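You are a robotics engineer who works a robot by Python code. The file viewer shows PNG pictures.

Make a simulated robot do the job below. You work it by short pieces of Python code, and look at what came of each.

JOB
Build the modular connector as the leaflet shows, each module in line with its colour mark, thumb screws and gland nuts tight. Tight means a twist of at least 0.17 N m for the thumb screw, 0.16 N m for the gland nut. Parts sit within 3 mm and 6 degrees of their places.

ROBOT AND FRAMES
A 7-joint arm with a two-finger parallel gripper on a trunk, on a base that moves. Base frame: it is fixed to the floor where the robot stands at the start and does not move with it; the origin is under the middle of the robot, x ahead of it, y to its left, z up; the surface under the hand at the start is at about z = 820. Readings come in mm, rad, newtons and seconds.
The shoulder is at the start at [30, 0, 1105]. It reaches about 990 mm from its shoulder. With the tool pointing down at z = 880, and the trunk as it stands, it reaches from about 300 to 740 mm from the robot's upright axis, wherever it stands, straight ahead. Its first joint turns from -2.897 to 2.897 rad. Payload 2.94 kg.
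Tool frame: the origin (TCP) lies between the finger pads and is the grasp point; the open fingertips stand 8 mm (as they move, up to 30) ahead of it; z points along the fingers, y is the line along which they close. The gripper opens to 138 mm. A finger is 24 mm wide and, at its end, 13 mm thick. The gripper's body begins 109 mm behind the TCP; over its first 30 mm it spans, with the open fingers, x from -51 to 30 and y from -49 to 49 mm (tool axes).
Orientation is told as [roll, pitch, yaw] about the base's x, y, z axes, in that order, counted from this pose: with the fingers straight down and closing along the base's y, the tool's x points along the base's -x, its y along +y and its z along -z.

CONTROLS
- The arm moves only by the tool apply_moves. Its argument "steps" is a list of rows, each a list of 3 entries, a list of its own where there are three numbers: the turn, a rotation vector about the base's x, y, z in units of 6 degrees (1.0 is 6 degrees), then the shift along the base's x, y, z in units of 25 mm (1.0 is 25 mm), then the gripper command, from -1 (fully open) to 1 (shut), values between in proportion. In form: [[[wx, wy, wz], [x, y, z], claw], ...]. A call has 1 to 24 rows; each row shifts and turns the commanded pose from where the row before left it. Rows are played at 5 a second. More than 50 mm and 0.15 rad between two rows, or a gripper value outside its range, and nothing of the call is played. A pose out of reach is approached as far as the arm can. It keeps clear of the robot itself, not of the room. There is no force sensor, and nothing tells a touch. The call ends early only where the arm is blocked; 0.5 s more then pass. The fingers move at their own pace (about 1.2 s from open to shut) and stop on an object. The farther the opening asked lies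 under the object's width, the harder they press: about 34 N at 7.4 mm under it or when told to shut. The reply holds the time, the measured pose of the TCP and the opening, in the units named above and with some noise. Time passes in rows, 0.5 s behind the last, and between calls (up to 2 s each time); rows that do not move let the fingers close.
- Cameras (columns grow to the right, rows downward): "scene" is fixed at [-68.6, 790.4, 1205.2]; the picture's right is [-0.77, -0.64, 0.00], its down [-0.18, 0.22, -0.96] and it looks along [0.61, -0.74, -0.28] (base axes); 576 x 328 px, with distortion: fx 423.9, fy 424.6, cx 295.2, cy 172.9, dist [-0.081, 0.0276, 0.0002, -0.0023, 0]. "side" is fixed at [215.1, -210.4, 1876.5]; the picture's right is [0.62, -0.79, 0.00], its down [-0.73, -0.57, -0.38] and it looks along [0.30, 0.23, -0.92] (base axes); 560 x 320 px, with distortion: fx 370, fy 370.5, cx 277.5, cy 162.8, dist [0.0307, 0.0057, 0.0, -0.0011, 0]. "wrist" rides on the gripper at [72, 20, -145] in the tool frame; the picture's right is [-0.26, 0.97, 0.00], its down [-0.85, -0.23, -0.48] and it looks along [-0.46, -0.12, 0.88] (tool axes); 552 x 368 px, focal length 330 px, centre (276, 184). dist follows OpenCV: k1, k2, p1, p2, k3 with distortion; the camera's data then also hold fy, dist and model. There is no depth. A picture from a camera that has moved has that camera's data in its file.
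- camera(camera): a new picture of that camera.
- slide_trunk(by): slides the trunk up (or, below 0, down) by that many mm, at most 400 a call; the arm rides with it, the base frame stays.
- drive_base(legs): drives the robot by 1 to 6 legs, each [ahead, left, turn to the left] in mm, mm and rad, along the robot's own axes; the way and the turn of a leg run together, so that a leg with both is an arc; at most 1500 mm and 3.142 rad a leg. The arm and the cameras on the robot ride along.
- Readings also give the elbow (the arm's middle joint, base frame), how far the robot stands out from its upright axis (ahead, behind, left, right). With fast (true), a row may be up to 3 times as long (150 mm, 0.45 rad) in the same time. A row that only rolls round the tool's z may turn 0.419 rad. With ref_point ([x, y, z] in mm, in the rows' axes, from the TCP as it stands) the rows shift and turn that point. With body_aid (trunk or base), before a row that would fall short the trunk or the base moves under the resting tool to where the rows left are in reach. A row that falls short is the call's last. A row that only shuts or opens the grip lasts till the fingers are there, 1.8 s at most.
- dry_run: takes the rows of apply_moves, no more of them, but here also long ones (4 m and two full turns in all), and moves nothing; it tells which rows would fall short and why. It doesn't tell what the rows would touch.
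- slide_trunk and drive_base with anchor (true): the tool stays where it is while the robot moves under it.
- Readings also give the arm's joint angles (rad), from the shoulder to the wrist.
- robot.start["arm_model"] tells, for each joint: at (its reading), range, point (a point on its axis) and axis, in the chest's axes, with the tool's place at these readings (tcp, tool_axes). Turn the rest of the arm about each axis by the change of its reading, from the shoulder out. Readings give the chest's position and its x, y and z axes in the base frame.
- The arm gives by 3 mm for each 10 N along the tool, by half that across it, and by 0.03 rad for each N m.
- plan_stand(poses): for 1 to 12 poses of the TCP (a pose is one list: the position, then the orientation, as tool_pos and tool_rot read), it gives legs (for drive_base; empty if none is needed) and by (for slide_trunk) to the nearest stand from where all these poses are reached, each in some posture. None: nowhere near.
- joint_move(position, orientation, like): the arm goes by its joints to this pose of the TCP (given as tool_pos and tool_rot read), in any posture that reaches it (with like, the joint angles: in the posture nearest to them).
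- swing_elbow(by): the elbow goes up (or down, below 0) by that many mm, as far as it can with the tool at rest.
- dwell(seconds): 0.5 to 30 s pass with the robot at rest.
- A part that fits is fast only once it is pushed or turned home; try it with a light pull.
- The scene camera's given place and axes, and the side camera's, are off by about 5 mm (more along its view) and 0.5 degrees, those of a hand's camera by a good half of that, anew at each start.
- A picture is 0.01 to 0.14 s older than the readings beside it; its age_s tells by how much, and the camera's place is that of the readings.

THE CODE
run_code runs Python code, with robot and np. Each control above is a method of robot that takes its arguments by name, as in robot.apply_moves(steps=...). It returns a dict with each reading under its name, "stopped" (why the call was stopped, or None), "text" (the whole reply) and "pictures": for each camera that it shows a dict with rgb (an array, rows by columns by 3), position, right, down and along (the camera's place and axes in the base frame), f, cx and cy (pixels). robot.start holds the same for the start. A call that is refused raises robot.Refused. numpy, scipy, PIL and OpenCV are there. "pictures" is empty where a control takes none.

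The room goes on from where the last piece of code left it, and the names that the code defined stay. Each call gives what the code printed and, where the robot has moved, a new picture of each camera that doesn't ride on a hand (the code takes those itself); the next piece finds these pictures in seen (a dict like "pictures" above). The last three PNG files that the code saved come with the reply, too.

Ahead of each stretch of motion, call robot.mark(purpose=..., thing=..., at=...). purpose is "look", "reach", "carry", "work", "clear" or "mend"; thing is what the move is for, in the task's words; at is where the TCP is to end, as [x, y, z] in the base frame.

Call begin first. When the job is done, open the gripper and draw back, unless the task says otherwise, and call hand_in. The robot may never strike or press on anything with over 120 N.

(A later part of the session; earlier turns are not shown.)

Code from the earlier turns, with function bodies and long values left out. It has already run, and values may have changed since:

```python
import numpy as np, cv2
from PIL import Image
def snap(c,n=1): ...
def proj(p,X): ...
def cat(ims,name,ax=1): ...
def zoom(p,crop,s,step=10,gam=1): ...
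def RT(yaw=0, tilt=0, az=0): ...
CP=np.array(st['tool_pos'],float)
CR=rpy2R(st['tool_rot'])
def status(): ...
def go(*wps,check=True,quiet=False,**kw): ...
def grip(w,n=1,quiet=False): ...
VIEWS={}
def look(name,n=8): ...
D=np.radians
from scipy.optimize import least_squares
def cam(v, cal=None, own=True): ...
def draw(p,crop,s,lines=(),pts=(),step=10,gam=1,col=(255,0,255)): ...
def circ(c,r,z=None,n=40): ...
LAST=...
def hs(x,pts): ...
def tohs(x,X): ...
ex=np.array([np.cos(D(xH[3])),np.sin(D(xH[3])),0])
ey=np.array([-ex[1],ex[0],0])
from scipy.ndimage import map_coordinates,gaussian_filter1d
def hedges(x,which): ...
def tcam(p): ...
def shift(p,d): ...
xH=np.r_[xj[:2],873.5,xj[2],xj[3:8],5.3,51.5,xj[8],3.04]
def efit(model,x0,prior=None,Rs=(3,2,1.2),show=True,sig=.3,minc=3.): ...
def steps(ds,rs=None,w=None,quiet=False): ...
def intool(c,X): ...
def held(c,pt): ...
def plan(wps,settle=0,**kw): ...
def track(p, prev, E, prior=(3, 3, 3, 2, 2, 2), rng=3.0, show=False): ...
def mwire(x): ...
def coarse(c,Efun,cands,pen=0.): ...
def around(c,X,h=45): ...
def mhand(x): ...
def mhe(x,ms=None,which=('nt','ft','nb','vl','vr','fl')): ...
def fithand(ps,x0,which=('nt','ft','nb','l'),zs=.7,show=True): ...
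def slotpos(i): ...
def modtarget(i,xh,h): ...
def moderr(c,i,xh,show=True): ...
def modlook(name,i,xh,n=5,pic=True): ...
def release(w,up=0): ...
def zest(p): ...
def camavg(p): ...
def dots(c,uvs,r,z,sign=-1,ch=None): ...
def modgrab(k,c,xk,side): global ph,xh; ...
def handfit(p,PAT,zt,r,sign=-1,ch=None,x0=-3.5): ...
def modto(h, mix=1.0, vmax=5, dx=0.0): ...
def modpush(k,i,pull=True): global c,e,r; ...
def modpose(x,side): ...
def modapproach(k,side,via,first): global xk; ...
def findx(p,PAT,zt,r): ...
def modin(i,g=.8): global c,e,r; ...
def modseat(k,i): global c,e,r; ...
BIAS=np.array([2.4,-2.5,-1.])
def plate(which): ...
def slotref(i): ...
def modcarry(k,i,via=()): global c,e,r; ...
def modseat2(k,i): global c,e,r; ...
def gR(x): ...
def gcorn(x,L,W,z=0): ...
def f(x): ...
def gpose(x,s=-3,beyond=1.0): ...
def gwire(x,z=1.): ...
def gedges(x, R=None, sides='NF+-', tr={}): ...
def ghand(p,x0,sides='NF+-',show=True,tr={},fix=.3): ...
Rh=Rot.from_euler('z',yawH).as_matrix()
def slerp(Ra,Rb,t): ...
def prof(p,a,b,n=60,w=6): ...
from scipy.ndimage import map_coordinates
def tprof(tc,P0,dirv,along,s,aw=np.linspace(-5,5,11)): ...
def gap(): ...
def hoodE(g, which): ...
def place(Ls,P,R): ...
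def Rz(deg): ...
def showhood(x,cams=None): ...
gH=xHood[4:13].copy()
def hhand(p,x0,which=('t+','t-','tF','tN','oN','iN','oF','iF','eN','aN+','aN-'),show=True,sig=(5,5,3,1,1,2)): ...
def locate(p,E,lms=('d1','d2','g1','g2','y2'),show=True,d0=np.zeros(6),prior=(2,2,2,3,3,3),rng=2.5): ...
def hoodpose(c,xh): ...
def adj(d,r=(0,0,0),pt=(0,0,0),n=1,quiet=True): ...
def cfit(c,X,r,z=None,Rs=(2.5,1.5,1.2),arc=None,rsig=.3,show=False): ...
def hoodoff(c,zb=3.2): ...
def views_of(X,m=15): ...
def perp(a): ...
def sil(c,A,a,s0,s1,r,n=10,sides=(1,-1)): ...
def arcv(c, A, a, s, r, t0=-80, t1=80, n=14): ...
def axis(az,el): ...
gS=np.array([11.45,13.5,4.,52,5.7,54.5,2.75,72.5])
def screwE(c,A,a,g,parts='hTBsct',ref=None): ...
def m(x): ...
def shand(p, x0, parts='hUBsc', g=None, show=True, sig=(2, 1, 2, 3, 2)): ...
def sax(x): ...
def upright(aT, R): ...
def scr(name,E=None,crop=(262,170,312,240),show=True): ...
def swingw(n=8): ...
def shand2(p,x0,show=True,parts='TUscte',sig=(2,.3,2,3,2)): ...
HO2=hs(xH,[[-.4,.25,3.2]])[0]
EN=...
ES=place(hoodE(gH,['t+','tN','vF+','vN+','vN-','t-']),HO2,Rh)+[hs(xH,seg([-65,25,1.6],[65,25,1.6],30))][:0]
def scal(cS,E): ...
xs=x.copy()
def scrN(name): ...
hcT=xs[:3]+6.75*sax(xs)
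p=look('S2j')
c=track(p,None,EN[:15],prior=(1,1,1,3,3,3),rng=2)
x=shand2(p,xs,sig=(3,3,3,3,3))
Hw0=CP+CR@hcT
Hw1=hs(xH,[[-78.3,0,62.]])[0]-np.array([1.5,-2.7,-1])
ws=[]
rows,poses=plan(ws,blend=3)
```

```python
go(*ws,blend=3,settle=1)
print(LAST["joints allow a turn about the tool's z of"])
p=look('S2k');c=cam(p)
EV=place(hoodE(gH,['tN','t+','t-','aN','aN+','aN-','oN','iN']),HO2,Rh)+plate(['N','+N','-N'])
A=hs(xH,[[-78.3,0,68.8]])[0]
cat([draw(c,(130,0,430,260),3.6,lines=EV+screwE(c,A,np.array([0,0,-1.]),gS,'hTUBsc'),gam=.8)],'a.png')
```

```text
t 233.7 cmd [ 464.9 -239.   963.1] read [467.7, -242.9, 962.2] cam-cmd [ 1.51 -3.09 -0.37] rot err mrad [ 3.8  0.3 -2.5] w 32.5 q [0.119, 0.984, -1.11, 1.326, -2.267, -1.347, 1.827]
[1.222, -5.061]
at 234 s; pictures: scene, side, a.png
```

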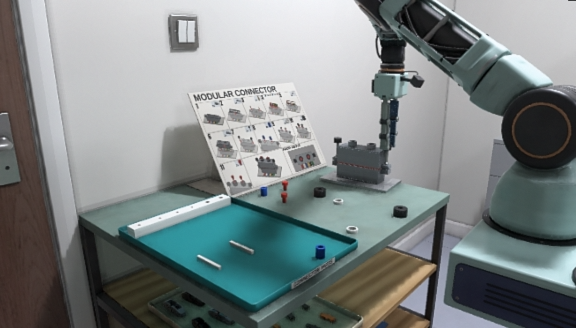

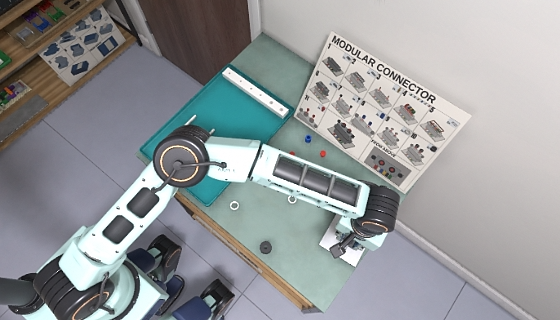

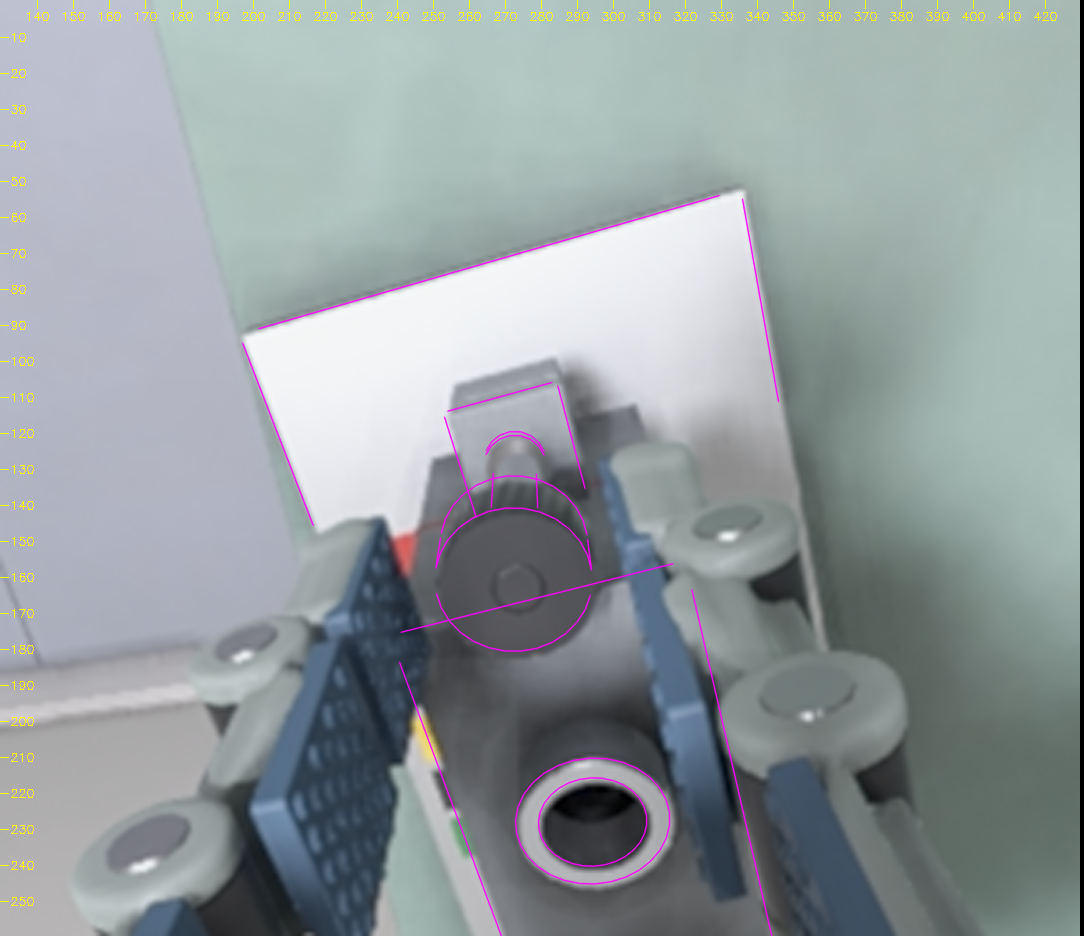

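```python
def rollrows(deg,w=None):
    # turn about the tool's z; deg>0 is anticlockwise seen from above
    n=int(np.ceil((abs(deg)-20)/23.5))+2 if abs(deg)>40 else int(np.ceil(abs(deg)/14))
    wt=np.ones(n)
    if abs(deg)>40: wt[0]=.55;wt[-1]=.4
    return wt/wt.sum()*deg
def roll(deg,w=None,pre=None,quiet=True):
    a=rollrows(deg);ax=-CR[:,2];ds=[[0,0,0]]*len(a);rs=[ax*v for v in a]
    if pre is not None: ds=[pre]+ds;rs=[[0,0,0]]+rs
    return steps(ds,rs,w=w,quiet=quiet)
def headfit(p,z0=18.3,xy=(0,0),r=11.55,zs=.7):
    tc=tcam(p);x0=np.r_[xy,z0]
    def mm(x):
        L=circ(x,r,n=48);return [(tc,L[17:32]),(tc,np.r_[L[41:48],L[:8]])]
    g=[np.r_[x0[0]+a,x0[1]+b,z0] for a in np.arange(-4,4.1,.5) for b in np.arange(-3,3.1,.5)]
    x=coarse(tc,lambda x:[L for _,L in mm(x)],g)
    x=efit(mm,x,lambda x:(x-x0)/[9,9,zs],Rs=(1.5,1.2),show=False,minc=2.);return x
c=track(p,None,EV[1:],show=True)
zT=intool(c,hs(xH,[[-78.3,0,68.8]])[0]);print('axis point in tool',zT,'head',headfit(p,zT[2]))
print(rollrows(268))
roll(268)
p=look('S2l');c=cam(p);status()
zT=intool(c,hs(xH,[[-78.3,0,68.8]])[0]);x=headfit(p,zT[2]);print(zT,x)
EV2=place(hoodE(gH,['tN','t+','t-','oN','iN','oF','iF']),HO2,Rh)+plate(['N','+N','-N'])
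cat([draw(c,(130,0,430,260),3.6,lines=EV2+[held(c,np.zeros(3))+circ(x,11.55)@c['tR'].T],gam=.8)],'a.png')
```

```text
shift [-0.63 -0.61 -0.76  0.1  -4.01  1.79] rms 0.36
axis point in tool [-0.63435374  0.86923261 19.67665774] head [-1.00845421  0.69493394 19.74003494]
[12.33472803 22.42677824 22.42677824 22.42677824 22.42677824 22.42677824 22.42677824 22.42677824 22.42677824 22.42677824 22.42677824 22.42677824  8.9707113 ]
t 236.7 cmd [ 464.9 -239.   963.1] read [466.6, -240.2, 962.4] cam-cmd [ 0.73 -1.87 -0.66] rot err mrad [-3.7 -1.9  2.8] w 32.5 q [0.298, 0.794, -0.679, 1.337, -2.637, -1.178, -2.655]
[-0.80329361  0.68089565 20.14682809] [-0.9012696  -0.04603198 19.29817679]
at 237 s; pictures: scene, side, a.png
```

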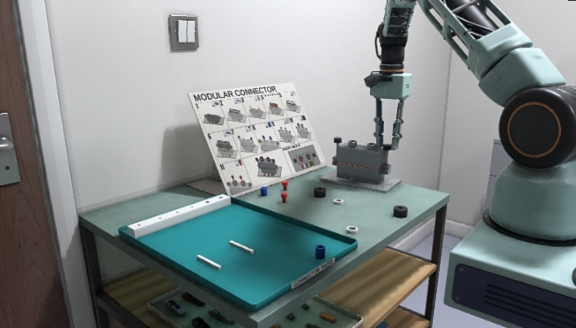

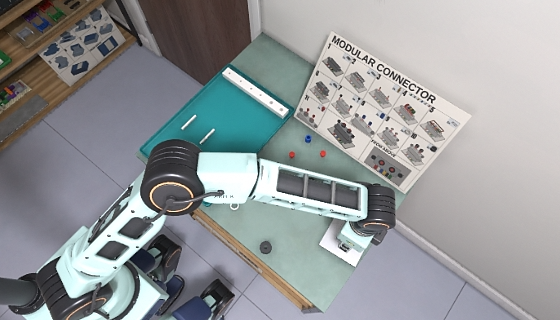

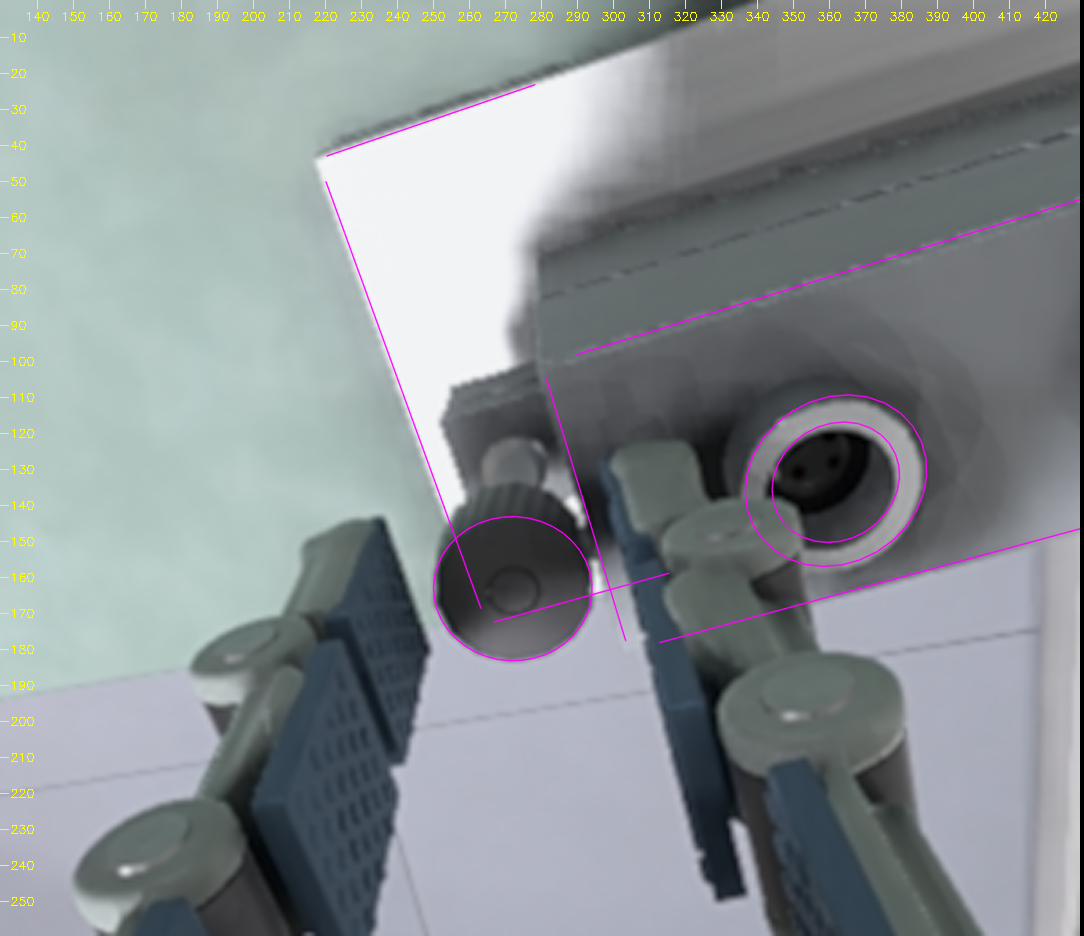

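```python
steps([CR@np.array([-0.5,0,0])+[0,0,-2.0]],quiet=True)
robot.mark(purpose='work',thing='thumb screw',at=[float(v) for v in CP+[0,0,-1.5]])
grip(19)
pa=look('T1a');print(headfit(pa,17.5))
roll(-310,pre=[0,0,-1.2]);status()
pb=look('T1b');print(headfit(pb,17.5), LAST["joints allow a turn about the tool's z of"])
VIEWS['Sn']=snap('scene',16)
cat([zoom(pa,(230,90,320,200),6,gam=.6),zoom(pb,(230,90,320,200),6,gam=.6),zoom(VIEWS['Sn'],(374,135,396,175),16)],'a.png')
```

```text
t 238.3 cmd [ 464.9 -239.5  961.1] read [467.2, -242.5, 960.2] cam-cmd [ 1.14 -1.39 -1.06] rot err mrad [ 0.7 -0.5 -0.7] w 23.6 q [0.305, 0.799, -0.675, 1.332, -2.634, -1.183, -2.655]
[ 0.25261059  0.12397784 17.17564915]
t 241.9 cmd [ 464.9 -239.5  959.9] read [467.3, -241.7, 958.7] cam-cmd [ 1.29 -2.    0.47] rot err mrad [-0.5 -5.   1.3] w 23.6 q [0.035, 1.225, -1.47, 1.337, -1.927, -1.555, 2.424]
[-0.38549303 -0.16086023 18.43823986] [0.524, -5.76]
at 242 s; pictures: scene, side, a.png
```

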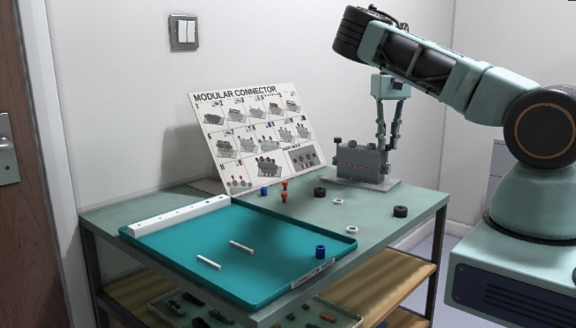

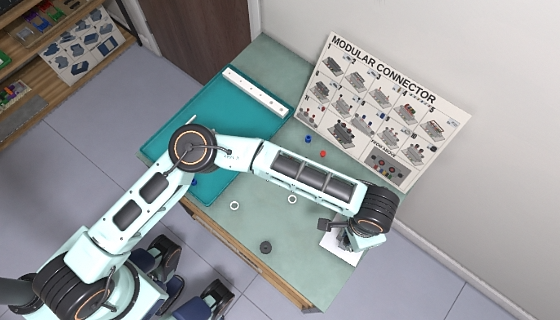

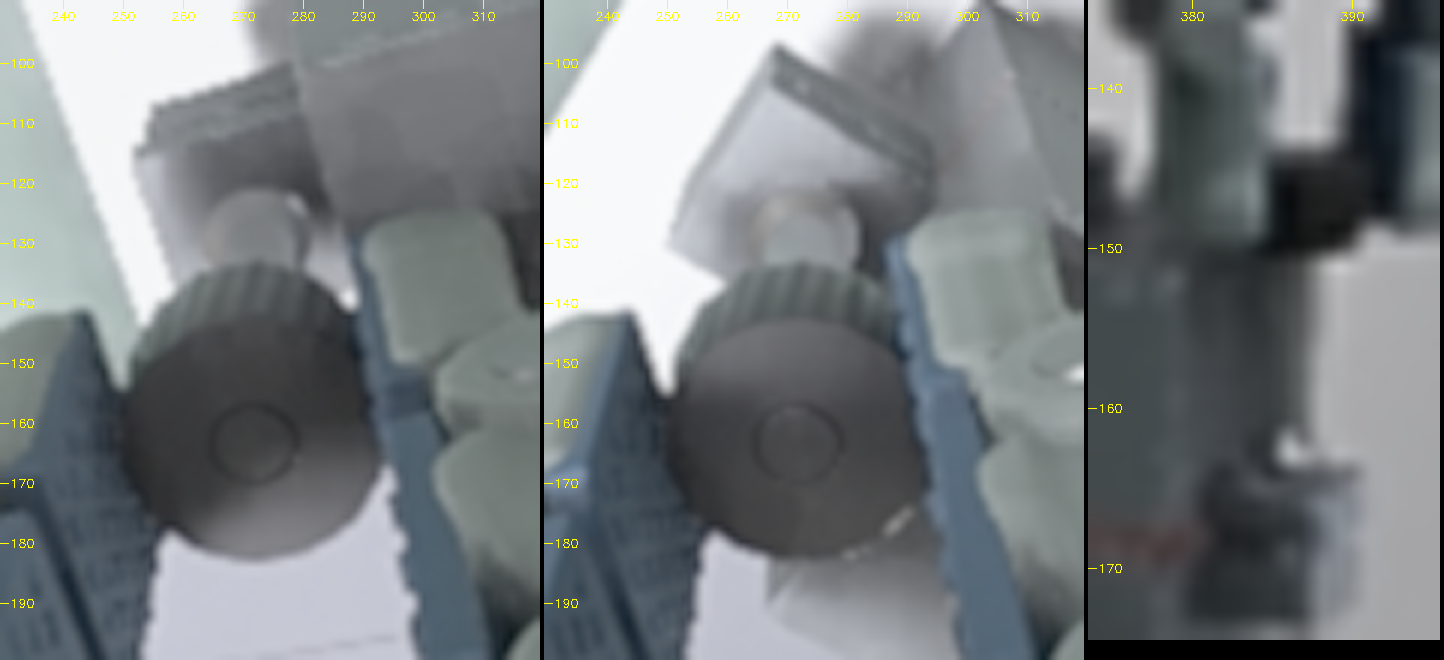

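```python
def motion(p1,p2,wide=0,show=False):
    # small motion of the hand between two pictures, from the still background; rotation in mrad about the tool's axes
    g=[np.clip(255*(np.asarray(p['rgb'],np.float32).mean(2)/255),0,255) for p in (p1,p2)]
    g[1]*=np.median(g[0])/np.median(g[1])
    hp=[np.clip(128+3*(cv2.GaussianBlur(a,(0,0),.8)-cv2.GaussianBlur(a,(0,0),4)),0,255).astype(np.float32) for a in g]
    mask=np.full(g[0].shape,255,np.uint8);cv2.fillPoly(mask,[np.array([(190-wide,105),(350+wide,105),(480+wide,368),(85-wide,368)])],0)
    mask[:8]=0;mask[-8:]=0;mask[:,:8]=0;mask[:,-8:]=0
    gx=cv2.Sobel(hp[0],cv2.CV_32F,1,0,ksize=3)/8;gy=cv2.Sobel(hp[0],cv2.CV_32F,0,1,ksize=3)/8
    vv,uu=np.nonzero((np.hypot(gx,gy)>7)&(mask>0));k=np.random.RandomState(0).permutation(len(uu))[:6000];uu,vv=uu[k],vv[k]
    c=cam(p1);C=np.array(c['position']);rays=np.array(c['along'])+((uu-c['cx'])/c['f'])[:,None]*np.array(c['right'])+((vv-c['cy'])/c['f'])[:,None]*np.array(c['down'])
    def hit(z): 
        t=(z-C[2])/np.minimum(rays[:,2],-.05);return C+t[:,None]*rays
    X=hit(825.);out=(X[:,0]<299)|(X[:,1]<-300)|(X[:,1]>416);X[out]=hit(0.)[out]
    Xh=hit(924.);L_=tohs(xH,Xh);onh=(np.abs(L_[:,0])<68)&(np.abs(L_[:,1])<27);X[onh]=Xh[onh]
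    uv0=proj(c,X);I0=hp[0][vv,uu]
    def f(d):
        uv=proj(shift(c,d),X)-uv0+np.c_[uu,vv]
        return np.r_[(map_coordinates(hp[1],[uv[:,1],uv[:,0]],order=1,mode='nearest')-I0)/6,d/[3,3,3,15,15,15]]
    best=None
    for yw in (0,-8,8,-16,16):
        s=least_squares(f,np.r_[0,0,0,0,0,yw]+1e-3,loss='cauchy',diff_step=None,x_scale=[1,1,1,3,3,3],jac='3-point')
        if best is None or s.cost<best.cost: best=s
    print('moved',best.x[:3].round(2),'mm, turned',best.x[3:].round(2),'mrad (base axes); n',len(uu),'rms',round(float(np.sqrt(np.mean(np.clip(best.fun,-3,3)**2))),2),' twist ~',round(-best.x[5]/30,3),'Nm')
    return best.x
grip(33,quiet=True);status()
pc=look('T1c')
d=motion(pb,pc);print(headfit(pc,17.5))
cat([zoom(pb,(0,0,552,368),1.7,step=0),zoom(pc,(0,0,552,368),1.7,step=0)],'a.png')
```

```text
t 242.4 cmd [ 464.9 -239.5  959.9] read [465.7, -242.8, 958.2] cam-cmd [ 0.42 -3.62 -1.71] rot err mrad [-0.9 -5.1 -0.1] w 33.0 q [0.037, 1.225, -1.468, 1.34, -1.927, -1.553, 2.424]
moved [-1.29 -1.05 -1.34] mm, turned [-0.16  0.67 -5.57] mrad (base axes); n 6000 rms 1.2  twist ~ 0.186 Nm
[-1.08313392  1.82047169 17.36897324]
at 242 s; pictures: scene, side, a.png
```

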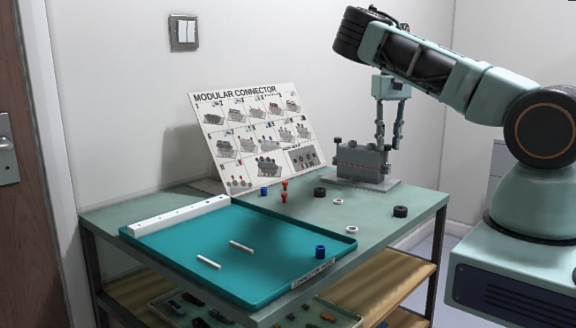

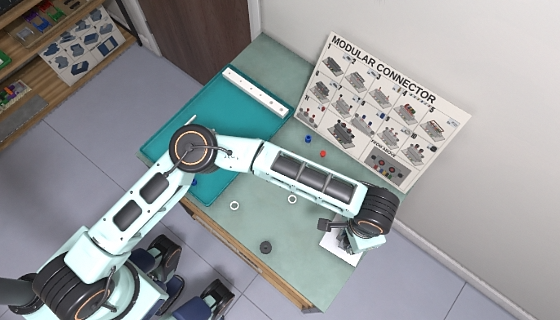

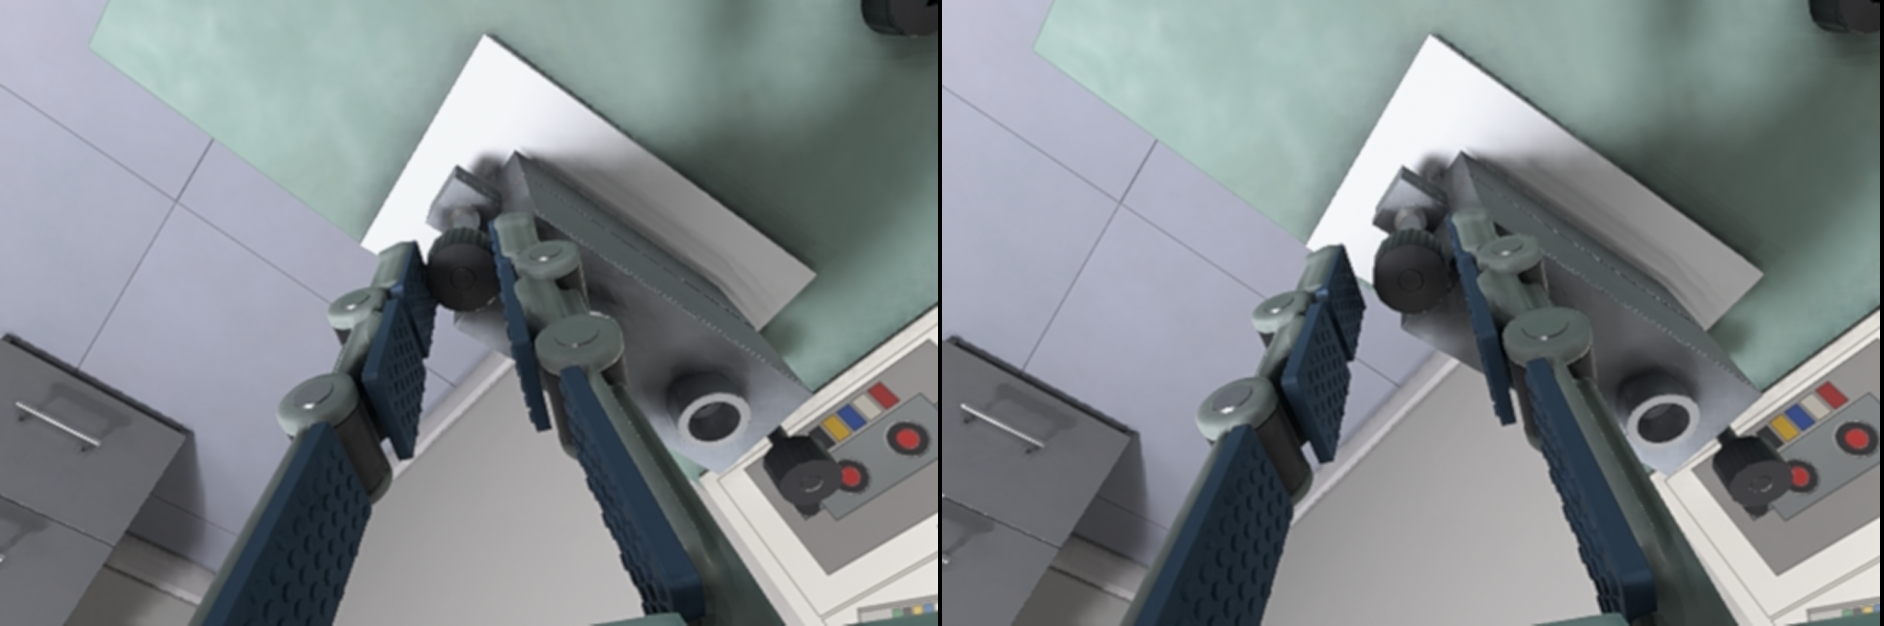

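```python
VIEWS['Sn2']=snap('scene',40);cS=cam('Sn2');cS['tp']=np.array(cS['position']);cS['tR']=np.eye(3);cS=shift(cS,np.r_[0,0,0,scal.d])
dn=np.array([0,0,-1.])
zs=11+54.3
Lns=screwE(cS,hs(xH,[[-78.3,0,zs]])[0],dn,gS,'hTUBsc')+screwE(cS,hs(xH,[[78,0,zs]])[0],dn,gS,'hTUBsc')+ES+place(hoodE(gH,['aN','aN+','aN-','oN','oF']),HO2,Rh)
cat([draw(cS,(368,135,396,175),20,lines=Lns),zoom(cS,(368,135,396,175),20),draw(cS,(328,128,360,168),20,lines=Lns)],'a.png')
EVa=place(hoodE(gH,['t+','oF','iF']),HO2,Rh)+plate(['N','+'])+hedges(xH,['fo'])[:0]
EVa[0]=EVa[0][6:];EVa[3]=EVa[3][6:]
c=track(pc,None,EVa,show=True)
Lns=screwE(c,hs(xH,[[-78.3,0,zs]])[0],dn,gS,'hTUBsc')+screwE(c,hs(xH,[[78,0,zs]])[0],dn,gS,'hTUBsc')+place(hoodE(gH,['aN','aN+','aN-']),HO2,Rh)
cat([draw(c,(235,85,315,195),8,lines=Lns+EVa,gam=.6),draw(c,(430,230,520,320),8,lines=Lns+EVa,gam=.6)],'b.png')
```

```text
shift [-0.02  1.05 -0.54 -9.34  1.18 -4.39] rms 0.43
at 242 s; pictures: a.png, b.png
```

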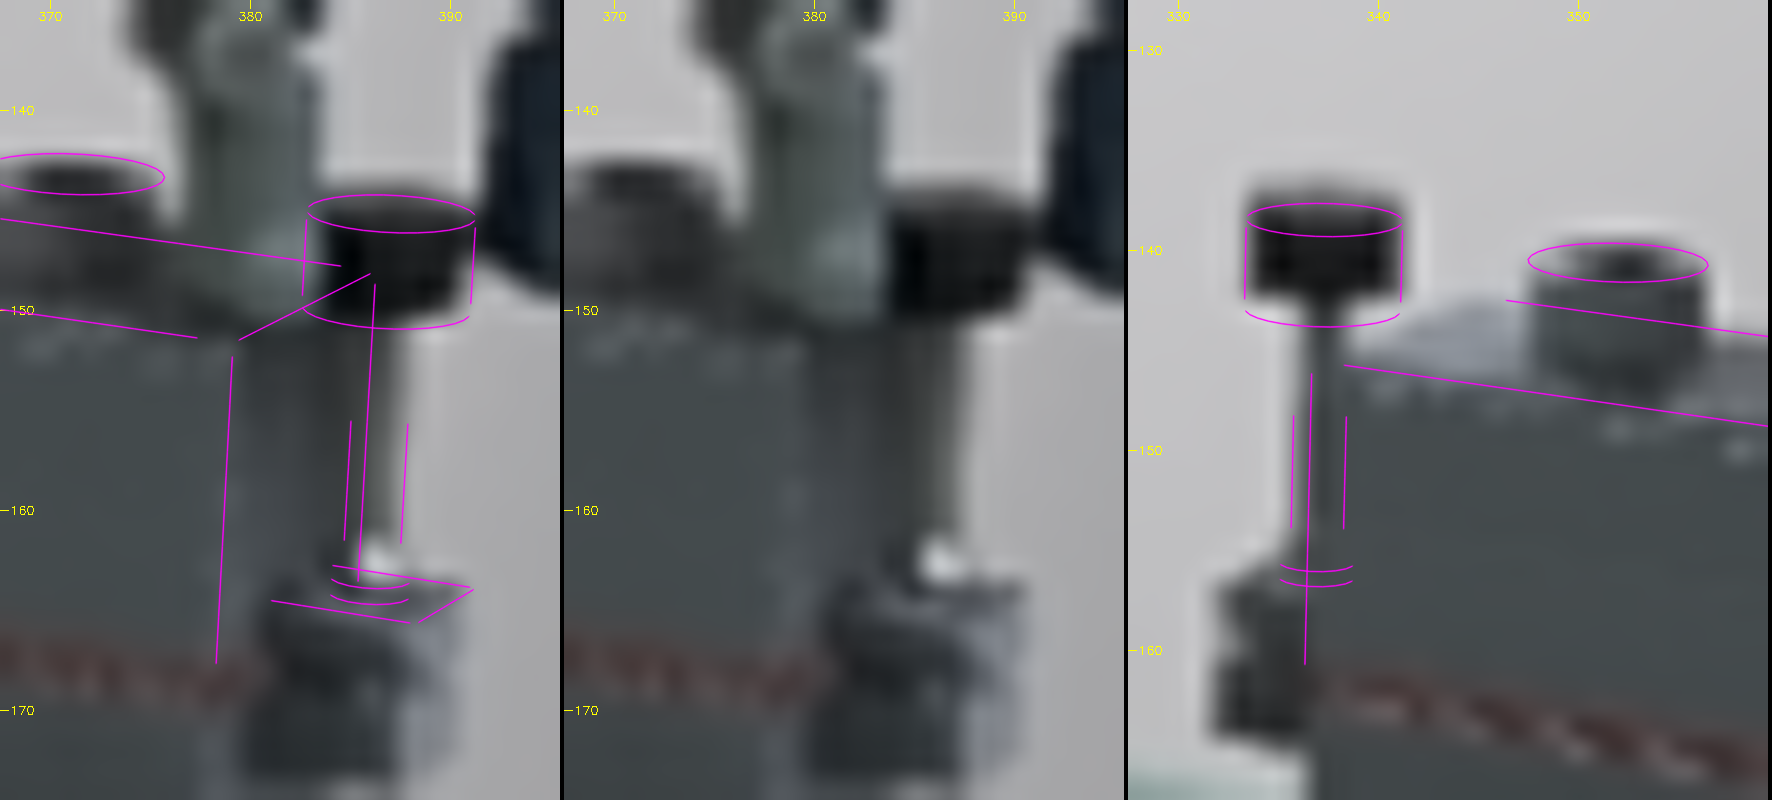

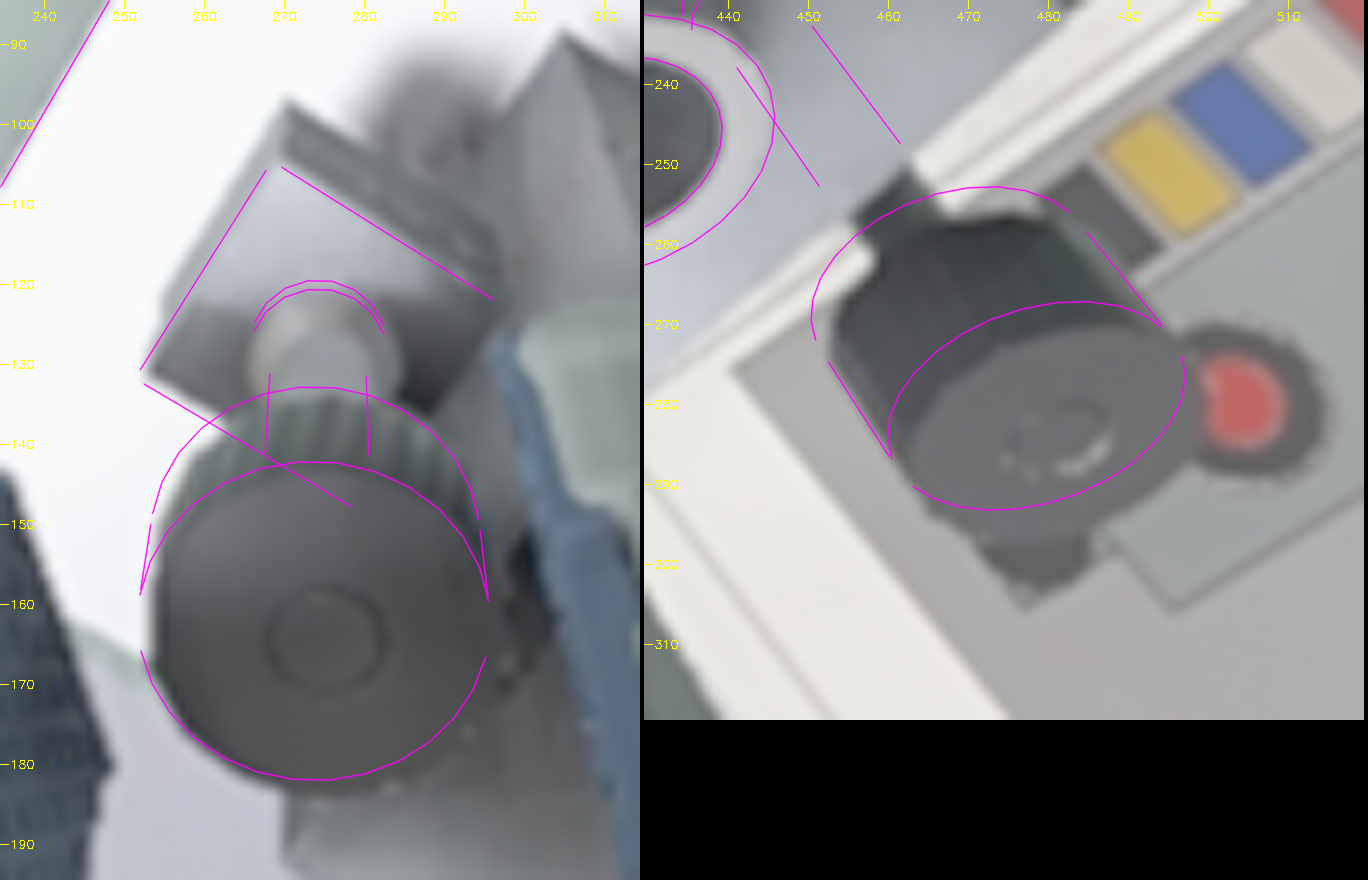

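```python
def rewind(deg,pre): 
    roll(deg,pre=pre)
rewind(325,[0.7,0.35,1.2])
pa0=look('T2o');print('open',headfit(pa0,18.5,zs=.3));status()
grip(19,quiet=True)
pa=look('T2a')
roll(-325,pre=[0,0,-1.2]);status()
pb=look('T2b');print(headfit(pb,18.5,zs=.3), LAST["joints allow a turn about the tool's z of"])
def heights(n=30,name='a.png',extra=[]):
    VIEWS['Sn2']=snap('scene',n);cS=cam('Sn2');cS['tp']=np.array(cS['position']);cS['tR']=np.eye(3);cS=shift(cS,np.r_[0,0,0,scal.d])
    Lns=screwE(cS,hs(xH,[[-78.3,0,zs]])[0],dn,gS,'hTUBc')+screwE(cS,hs(xH,[[78,0,zs]])[0],dn,gS,'hTUBc')
    cat([draw(cS,(376,138,396,170),18,lines=Lns),draw(cS,(328,130,348,162),18,lines=Lns)]+extra,name)
heights(extra=[zoom(pa,(240,100,310,195),6,gam=.6),zoom(pb,(240,100,310,195),6,gam=.6)])
```

```text
open [ 1.08785872 -0.91681414 18.30702389]
t 246.0 cmd [ 465.6 -239.1  961.1] read [468.4, -242.7, 961.3] cam-cmd [ 1.87 -3.48  0.17] rot err mrad [-2.4  1.7  4.5] w 33.0 q [0.333, 0.785, -0.62, 1.325, -2.683, -1.173, -2.887]
t 250.4 cmd [ 465.6 -239.1  959.9] read [468.0, -241.4, 960.4] cam-cmd [ 1.62 -2.27 -0.74] rot err mrad [-3.4 -7.6 -3. ] w 23.5 q [0.031, 1.236, -1.485, 1.339, -1.913, -1.562, 2.428]
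[ 0.50409449  0.15252534 18.7338215 ] [0.524, -5.76]
at 250 s; pictures: scene, side, a.png
```

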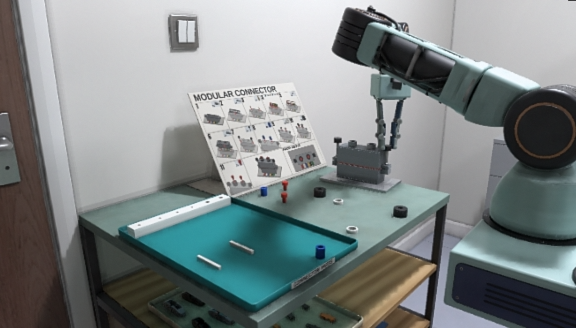

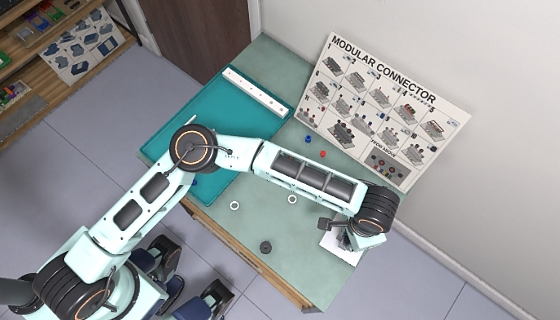

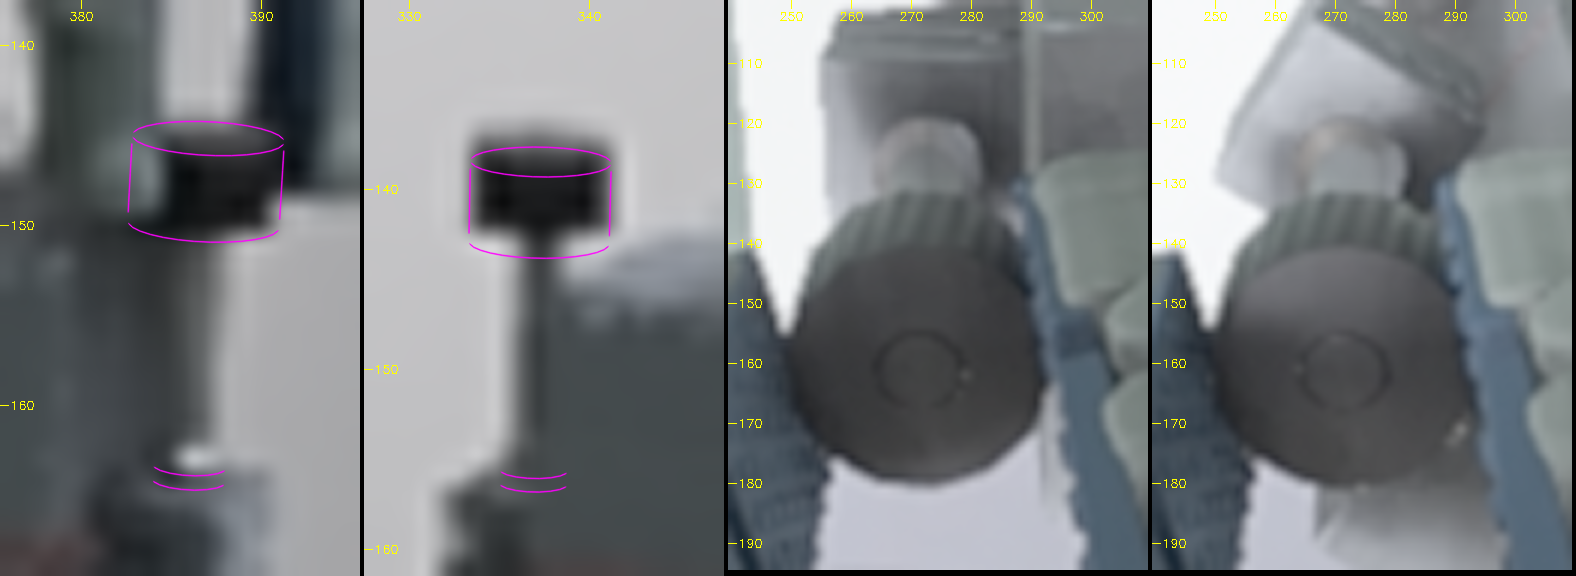

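```python
grip(33,quiet=True);status()
pc=look('T2c')
d=motion(pb,pc);print(headfit(pc,18.5,zs=.3))
def knurl(p,x):
    tc=tcam(p);t=D(np.arange(-60,61,1.));out=0
    for z in np.linspace(2,11,8):
        X=np.stack([x[0]+11.55*np.cos(t+.3),x[1]+11.55*np.sin(t+.3),np.full_like(t,x[2]+z)],1);uv=proj(tc,X)
        out=out+map_coordinates(tc['rgb'].mean(2),[uv[:,1],uv[:,0]],order=3)/8
    return out
import matplotlib
matplotlib.use('Agg');import matplotlib.pyplot as plt
fig,ax=plt.subplots(figsize=(12,5))
for i,k in enumerate(('T1a','T1b','T2a','T2b')):
    x=headfit(VIEWS[k],18,zs=.3);v=knurl(VIEWS[k],x);v=v/gaussian_filter1d(v,8)-1;ax.plot(np.arange(-60,61),v+i*.3,label=k)
ax.legend();ax.grid();fig.savefig('b.png',dpi=80)
```

```text
t 250.9 cmd [ 465.6 -239.1  959.9] read [467.0, -241.7, 958.1] cam-cmd [ 0.5  -2.21 -0.46] rot err mrad [ 1.  -0.1  1.7] w 32.8 q [0.035, 1.236, -1.482, 1.333, -1.916, -1.569, 2.424]
moved [-0.64  0.85 -0.77] mm, turned [6.42 5.57 5.83] mrad (base axes); n 6000 rms 1.06  twist ~ -0.194 Nm
[-0.89967991 -0.40349763 18.70311849]
Traceback (most recent call last):
  File "code182", line 10, in <module>
    import matplotlib
ModuleNotFoundError: No module named 'matplotlib'
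at 251 s; pictures: scene, side
```

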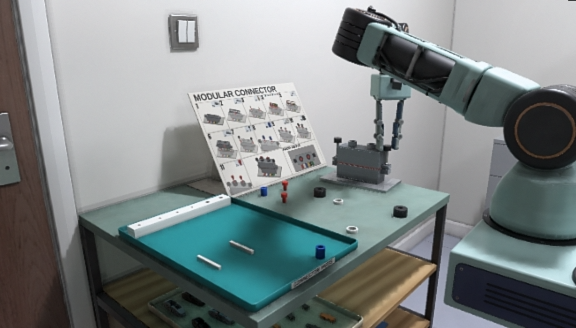

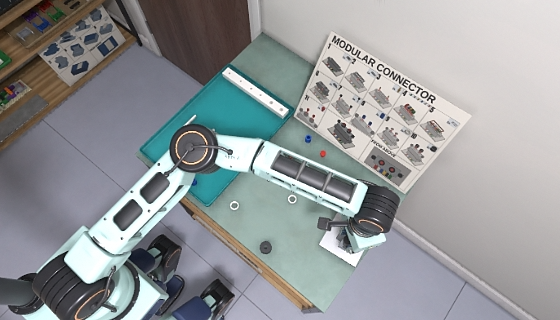

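```python
def knurlplot(keys,z=18,name='b.png',fn=None):
    im=np.full((130*len(keys)+20,1230,3),255,np.uint8)
    for a in range(-60,61,10): cv2.line(im,(10+(a+60)*10,0),(10+(a+60)*10,im.shape[0]),(220,220,220),1);cv2.putText(im,str(a),((a+60)*10,12),0,.4,(0,0,0),1)
    for i,k in enumerate(keys):
        x=headfit(VIEWS[k],z,zs=.3);v=knurl(VIEWS[k],x);v=v/gaussian_filter1d(v,8)-1;v=v/v.std()
        pts=np.c_[10+np.arange(121)*10,85+130*i-22*v].astype(np.int32);cv2.polylines(im,[pts],False,(200,0,0),2);cv2.putText(im,k,(12,35+130*i),0,.6,(0,0,200),2)
    Image.fromarray(im).save(name)
knurlplot(('T1a','T1b','T1c','T2o','T2a','T2b','T2c'))
cat([zoom(VIEWS[k],(248,125,296,155),10,gam=.5,step=0) for k in ('T1a','T1b','T2a','T2b')],'a.png')
```

```text
at 251 s; pictures: b.png, a.png
```

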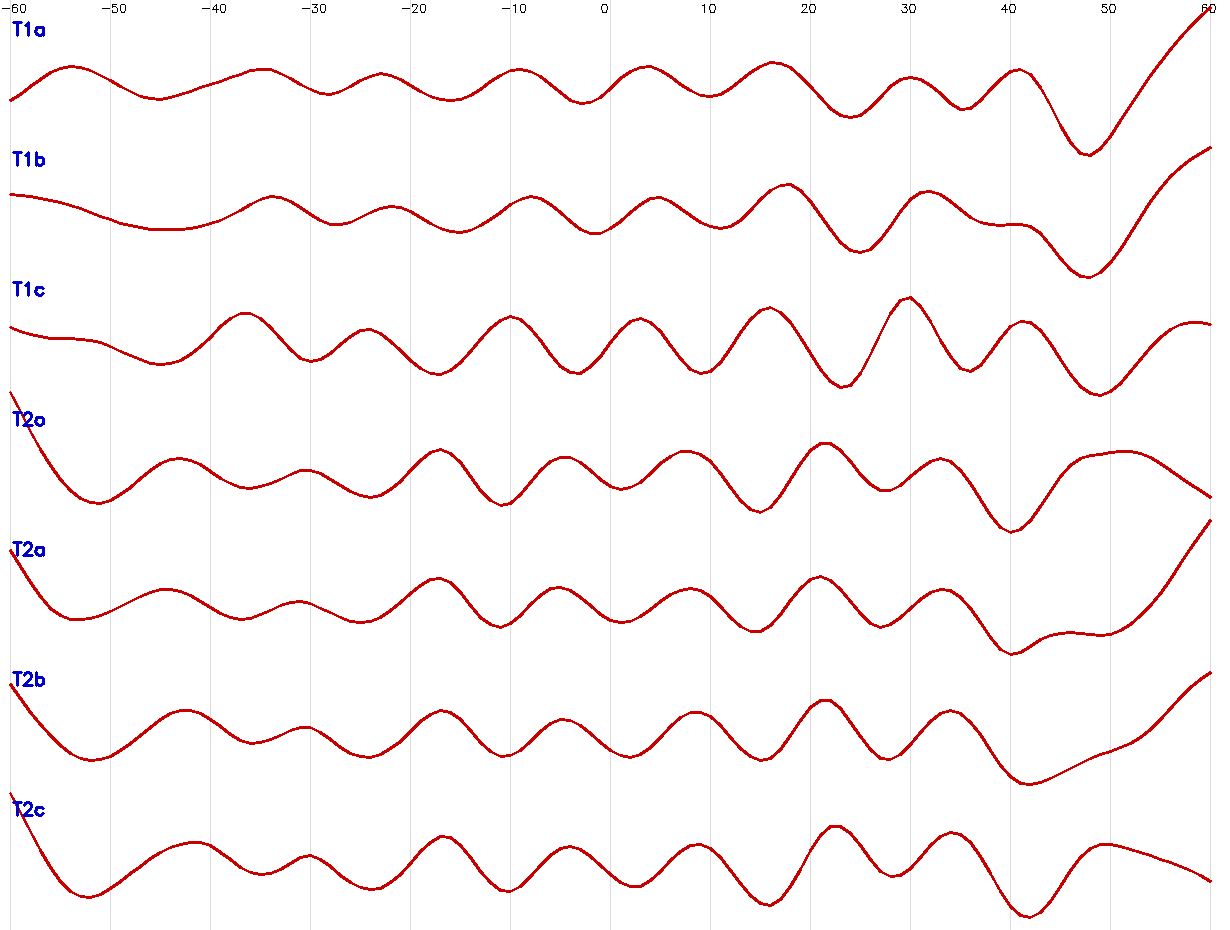

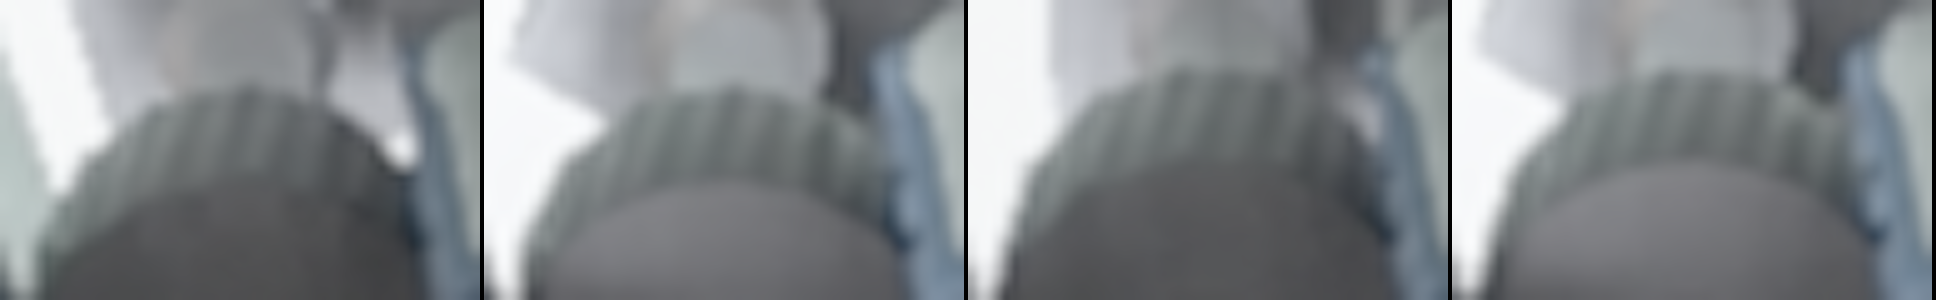

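```python
def kphase(p,z=18.5):
    x=headfit(p,z,zs=.3);v=knurl(p,x);v=v/gaussian_filter1d(v,7)-1;t=np.arange(-60,61.);w=np.exp(-((t+2)/26)**4)
    f=(v*w*np.exp(-2j*np.pi*t/12.86)).sum();return -np.angle(f)/2/np.pi*12.86
print([round(kphase(VIEWS[k]),1) for k in ('T1a','T1b','T2a','T2b')])
rewind(220,[0,0,0.8])
grip(19,quiet=True)
pa=look('T3a');k0=kphase(pa);print('start',k0,headfit(pa,18.5,zs=.3));status()
def turn_until_slip(tag,stages,k0,pre=[0,0,-.8],z=18.5):
    tot=0
    for i,s in enumerate(stages):
        roll(-s,pre=pre if i==0 else None);tot+=s
        p=look(tag+str(i));k=kphase(p,z);dk=(k-k0+6.43)%12.86-6.43
        print('turned',tot,'knurl shift',round(dk,1),'w',LAST['width']);status()
        if abs(dk)>2.2: break
    return p
pb=turn_until_slip('T3_',[70,45,45],k0)
heights(extra=[zoom(pa,(240,100,310,195),6,gam=.6),zoom(pb,(240,100,310,195),6,gam=.6)])
```

```text
[3.4, 4.1, -5.1, -5.3]
start -3.878338141406356 [ 0.2199507   0.21522976 18.31548204]
t 254.5 cmd [ 465.6 -239.1  960.7] read [466.9, -242.6, 959.9] cam-cmd [ 2.04 -1.65 -2.18] rot err mrad [ 1.1 -1.3  0.1] w 23.6 q [0.157, 0.923, -0.99, 1.328, -2.374, -1.288, -1.227]
turned 70 knurl shift -0.7 w 23.6
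t 256.1 cmd [ 465.6 -239.1  959.9] read [466.9, -242.8, 959.7] cam-cmd [ 1.23 -1.34 -0.12] rot err mrad [-0.3  0.3  1.6] w 23.6 q [0.093, 1.028, -1.18, 1.328, -2.203, -1.377, -0.087]
turned 115 knurl shift -1.0 w 23.6
t 257.2 cmd [ 465.6 -239.1  959.9] read [466.6, -242.6, 959.6] cam-cmd [ 1.94 -1.85 -1.23] rot err mrad [-6.6 -3.7  1.8] w 23.6 q [0.054, 1.103, -1.306, 1.339, -2.089, -1.44, 0.648]
turned 160 knurl shift -1.8 w 23.6
t 258.3 cmd [ 465.6 -239.1  959.9] read [466.6, -242.6, 959.4] cam-cmd [ 2.75 -2.3  -0.55] rot err mrad [-2.9  1.6  2.8] w 23.6 q [0.045, 1.162, -1.384, 1.332, -2.014, -1.499, 1.405]
at 258 s; pictures: scene, side, a.png
```

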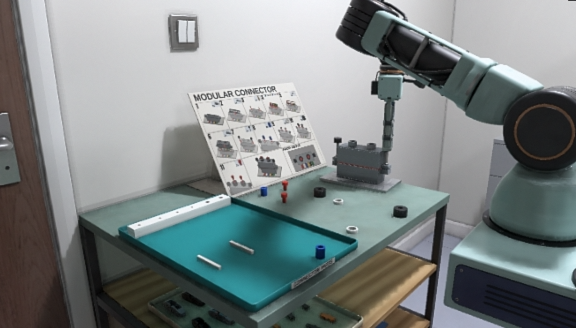

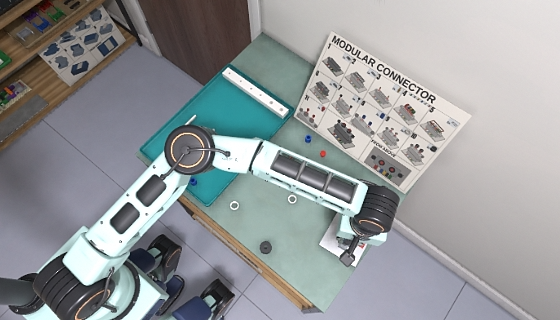

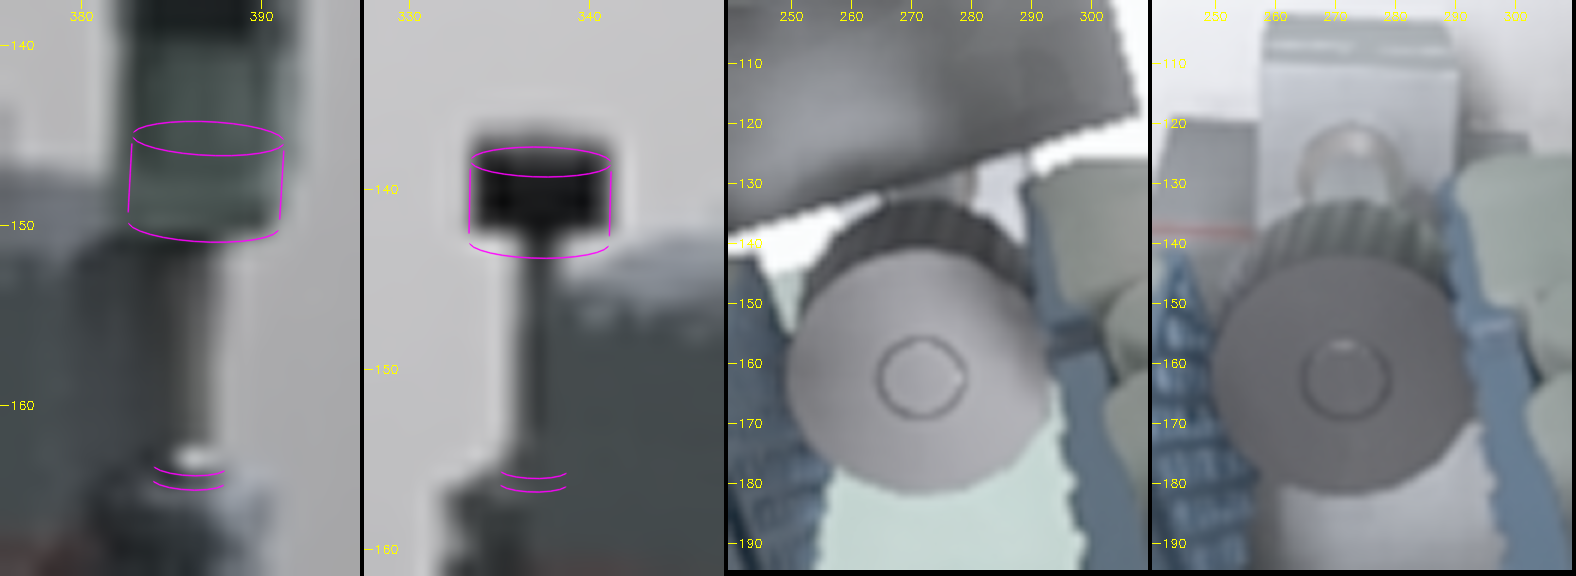

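```python
k0=kphase(pb)
pb=turn_until_slip('T3x',[45,32],k0,pre=None)
print(LAST["joints allow a turn about the tool's z of"])
heights(extra=[zoom(pa,(240,100,310,195),6,gam=.6),zoom(pb,(240,100,310,195),6,gam=.6)])
knurlplot(['T3a','T3_0','T3_1','T3_2']+[k for k in ('T3x0','T3x1') if k in VIEWS])
```

```text
turned 45 knurl shift -2.7 w 23.6
t 259.4 cmd [ 465.6 -239.1  959.9] read [467.0, -242.1, 958.8] cam-cmd [ 1.09 -2.83 -1.29] rot err mrad [-0.2  3.3 -3.3] w 23.6 q [0.04, 1.213, -1.452, 1.325, -1.95, -1.55, 2.178]
[0.873, -5.585]
at 259 s; pictures: scene, side, a.png, b.png
```

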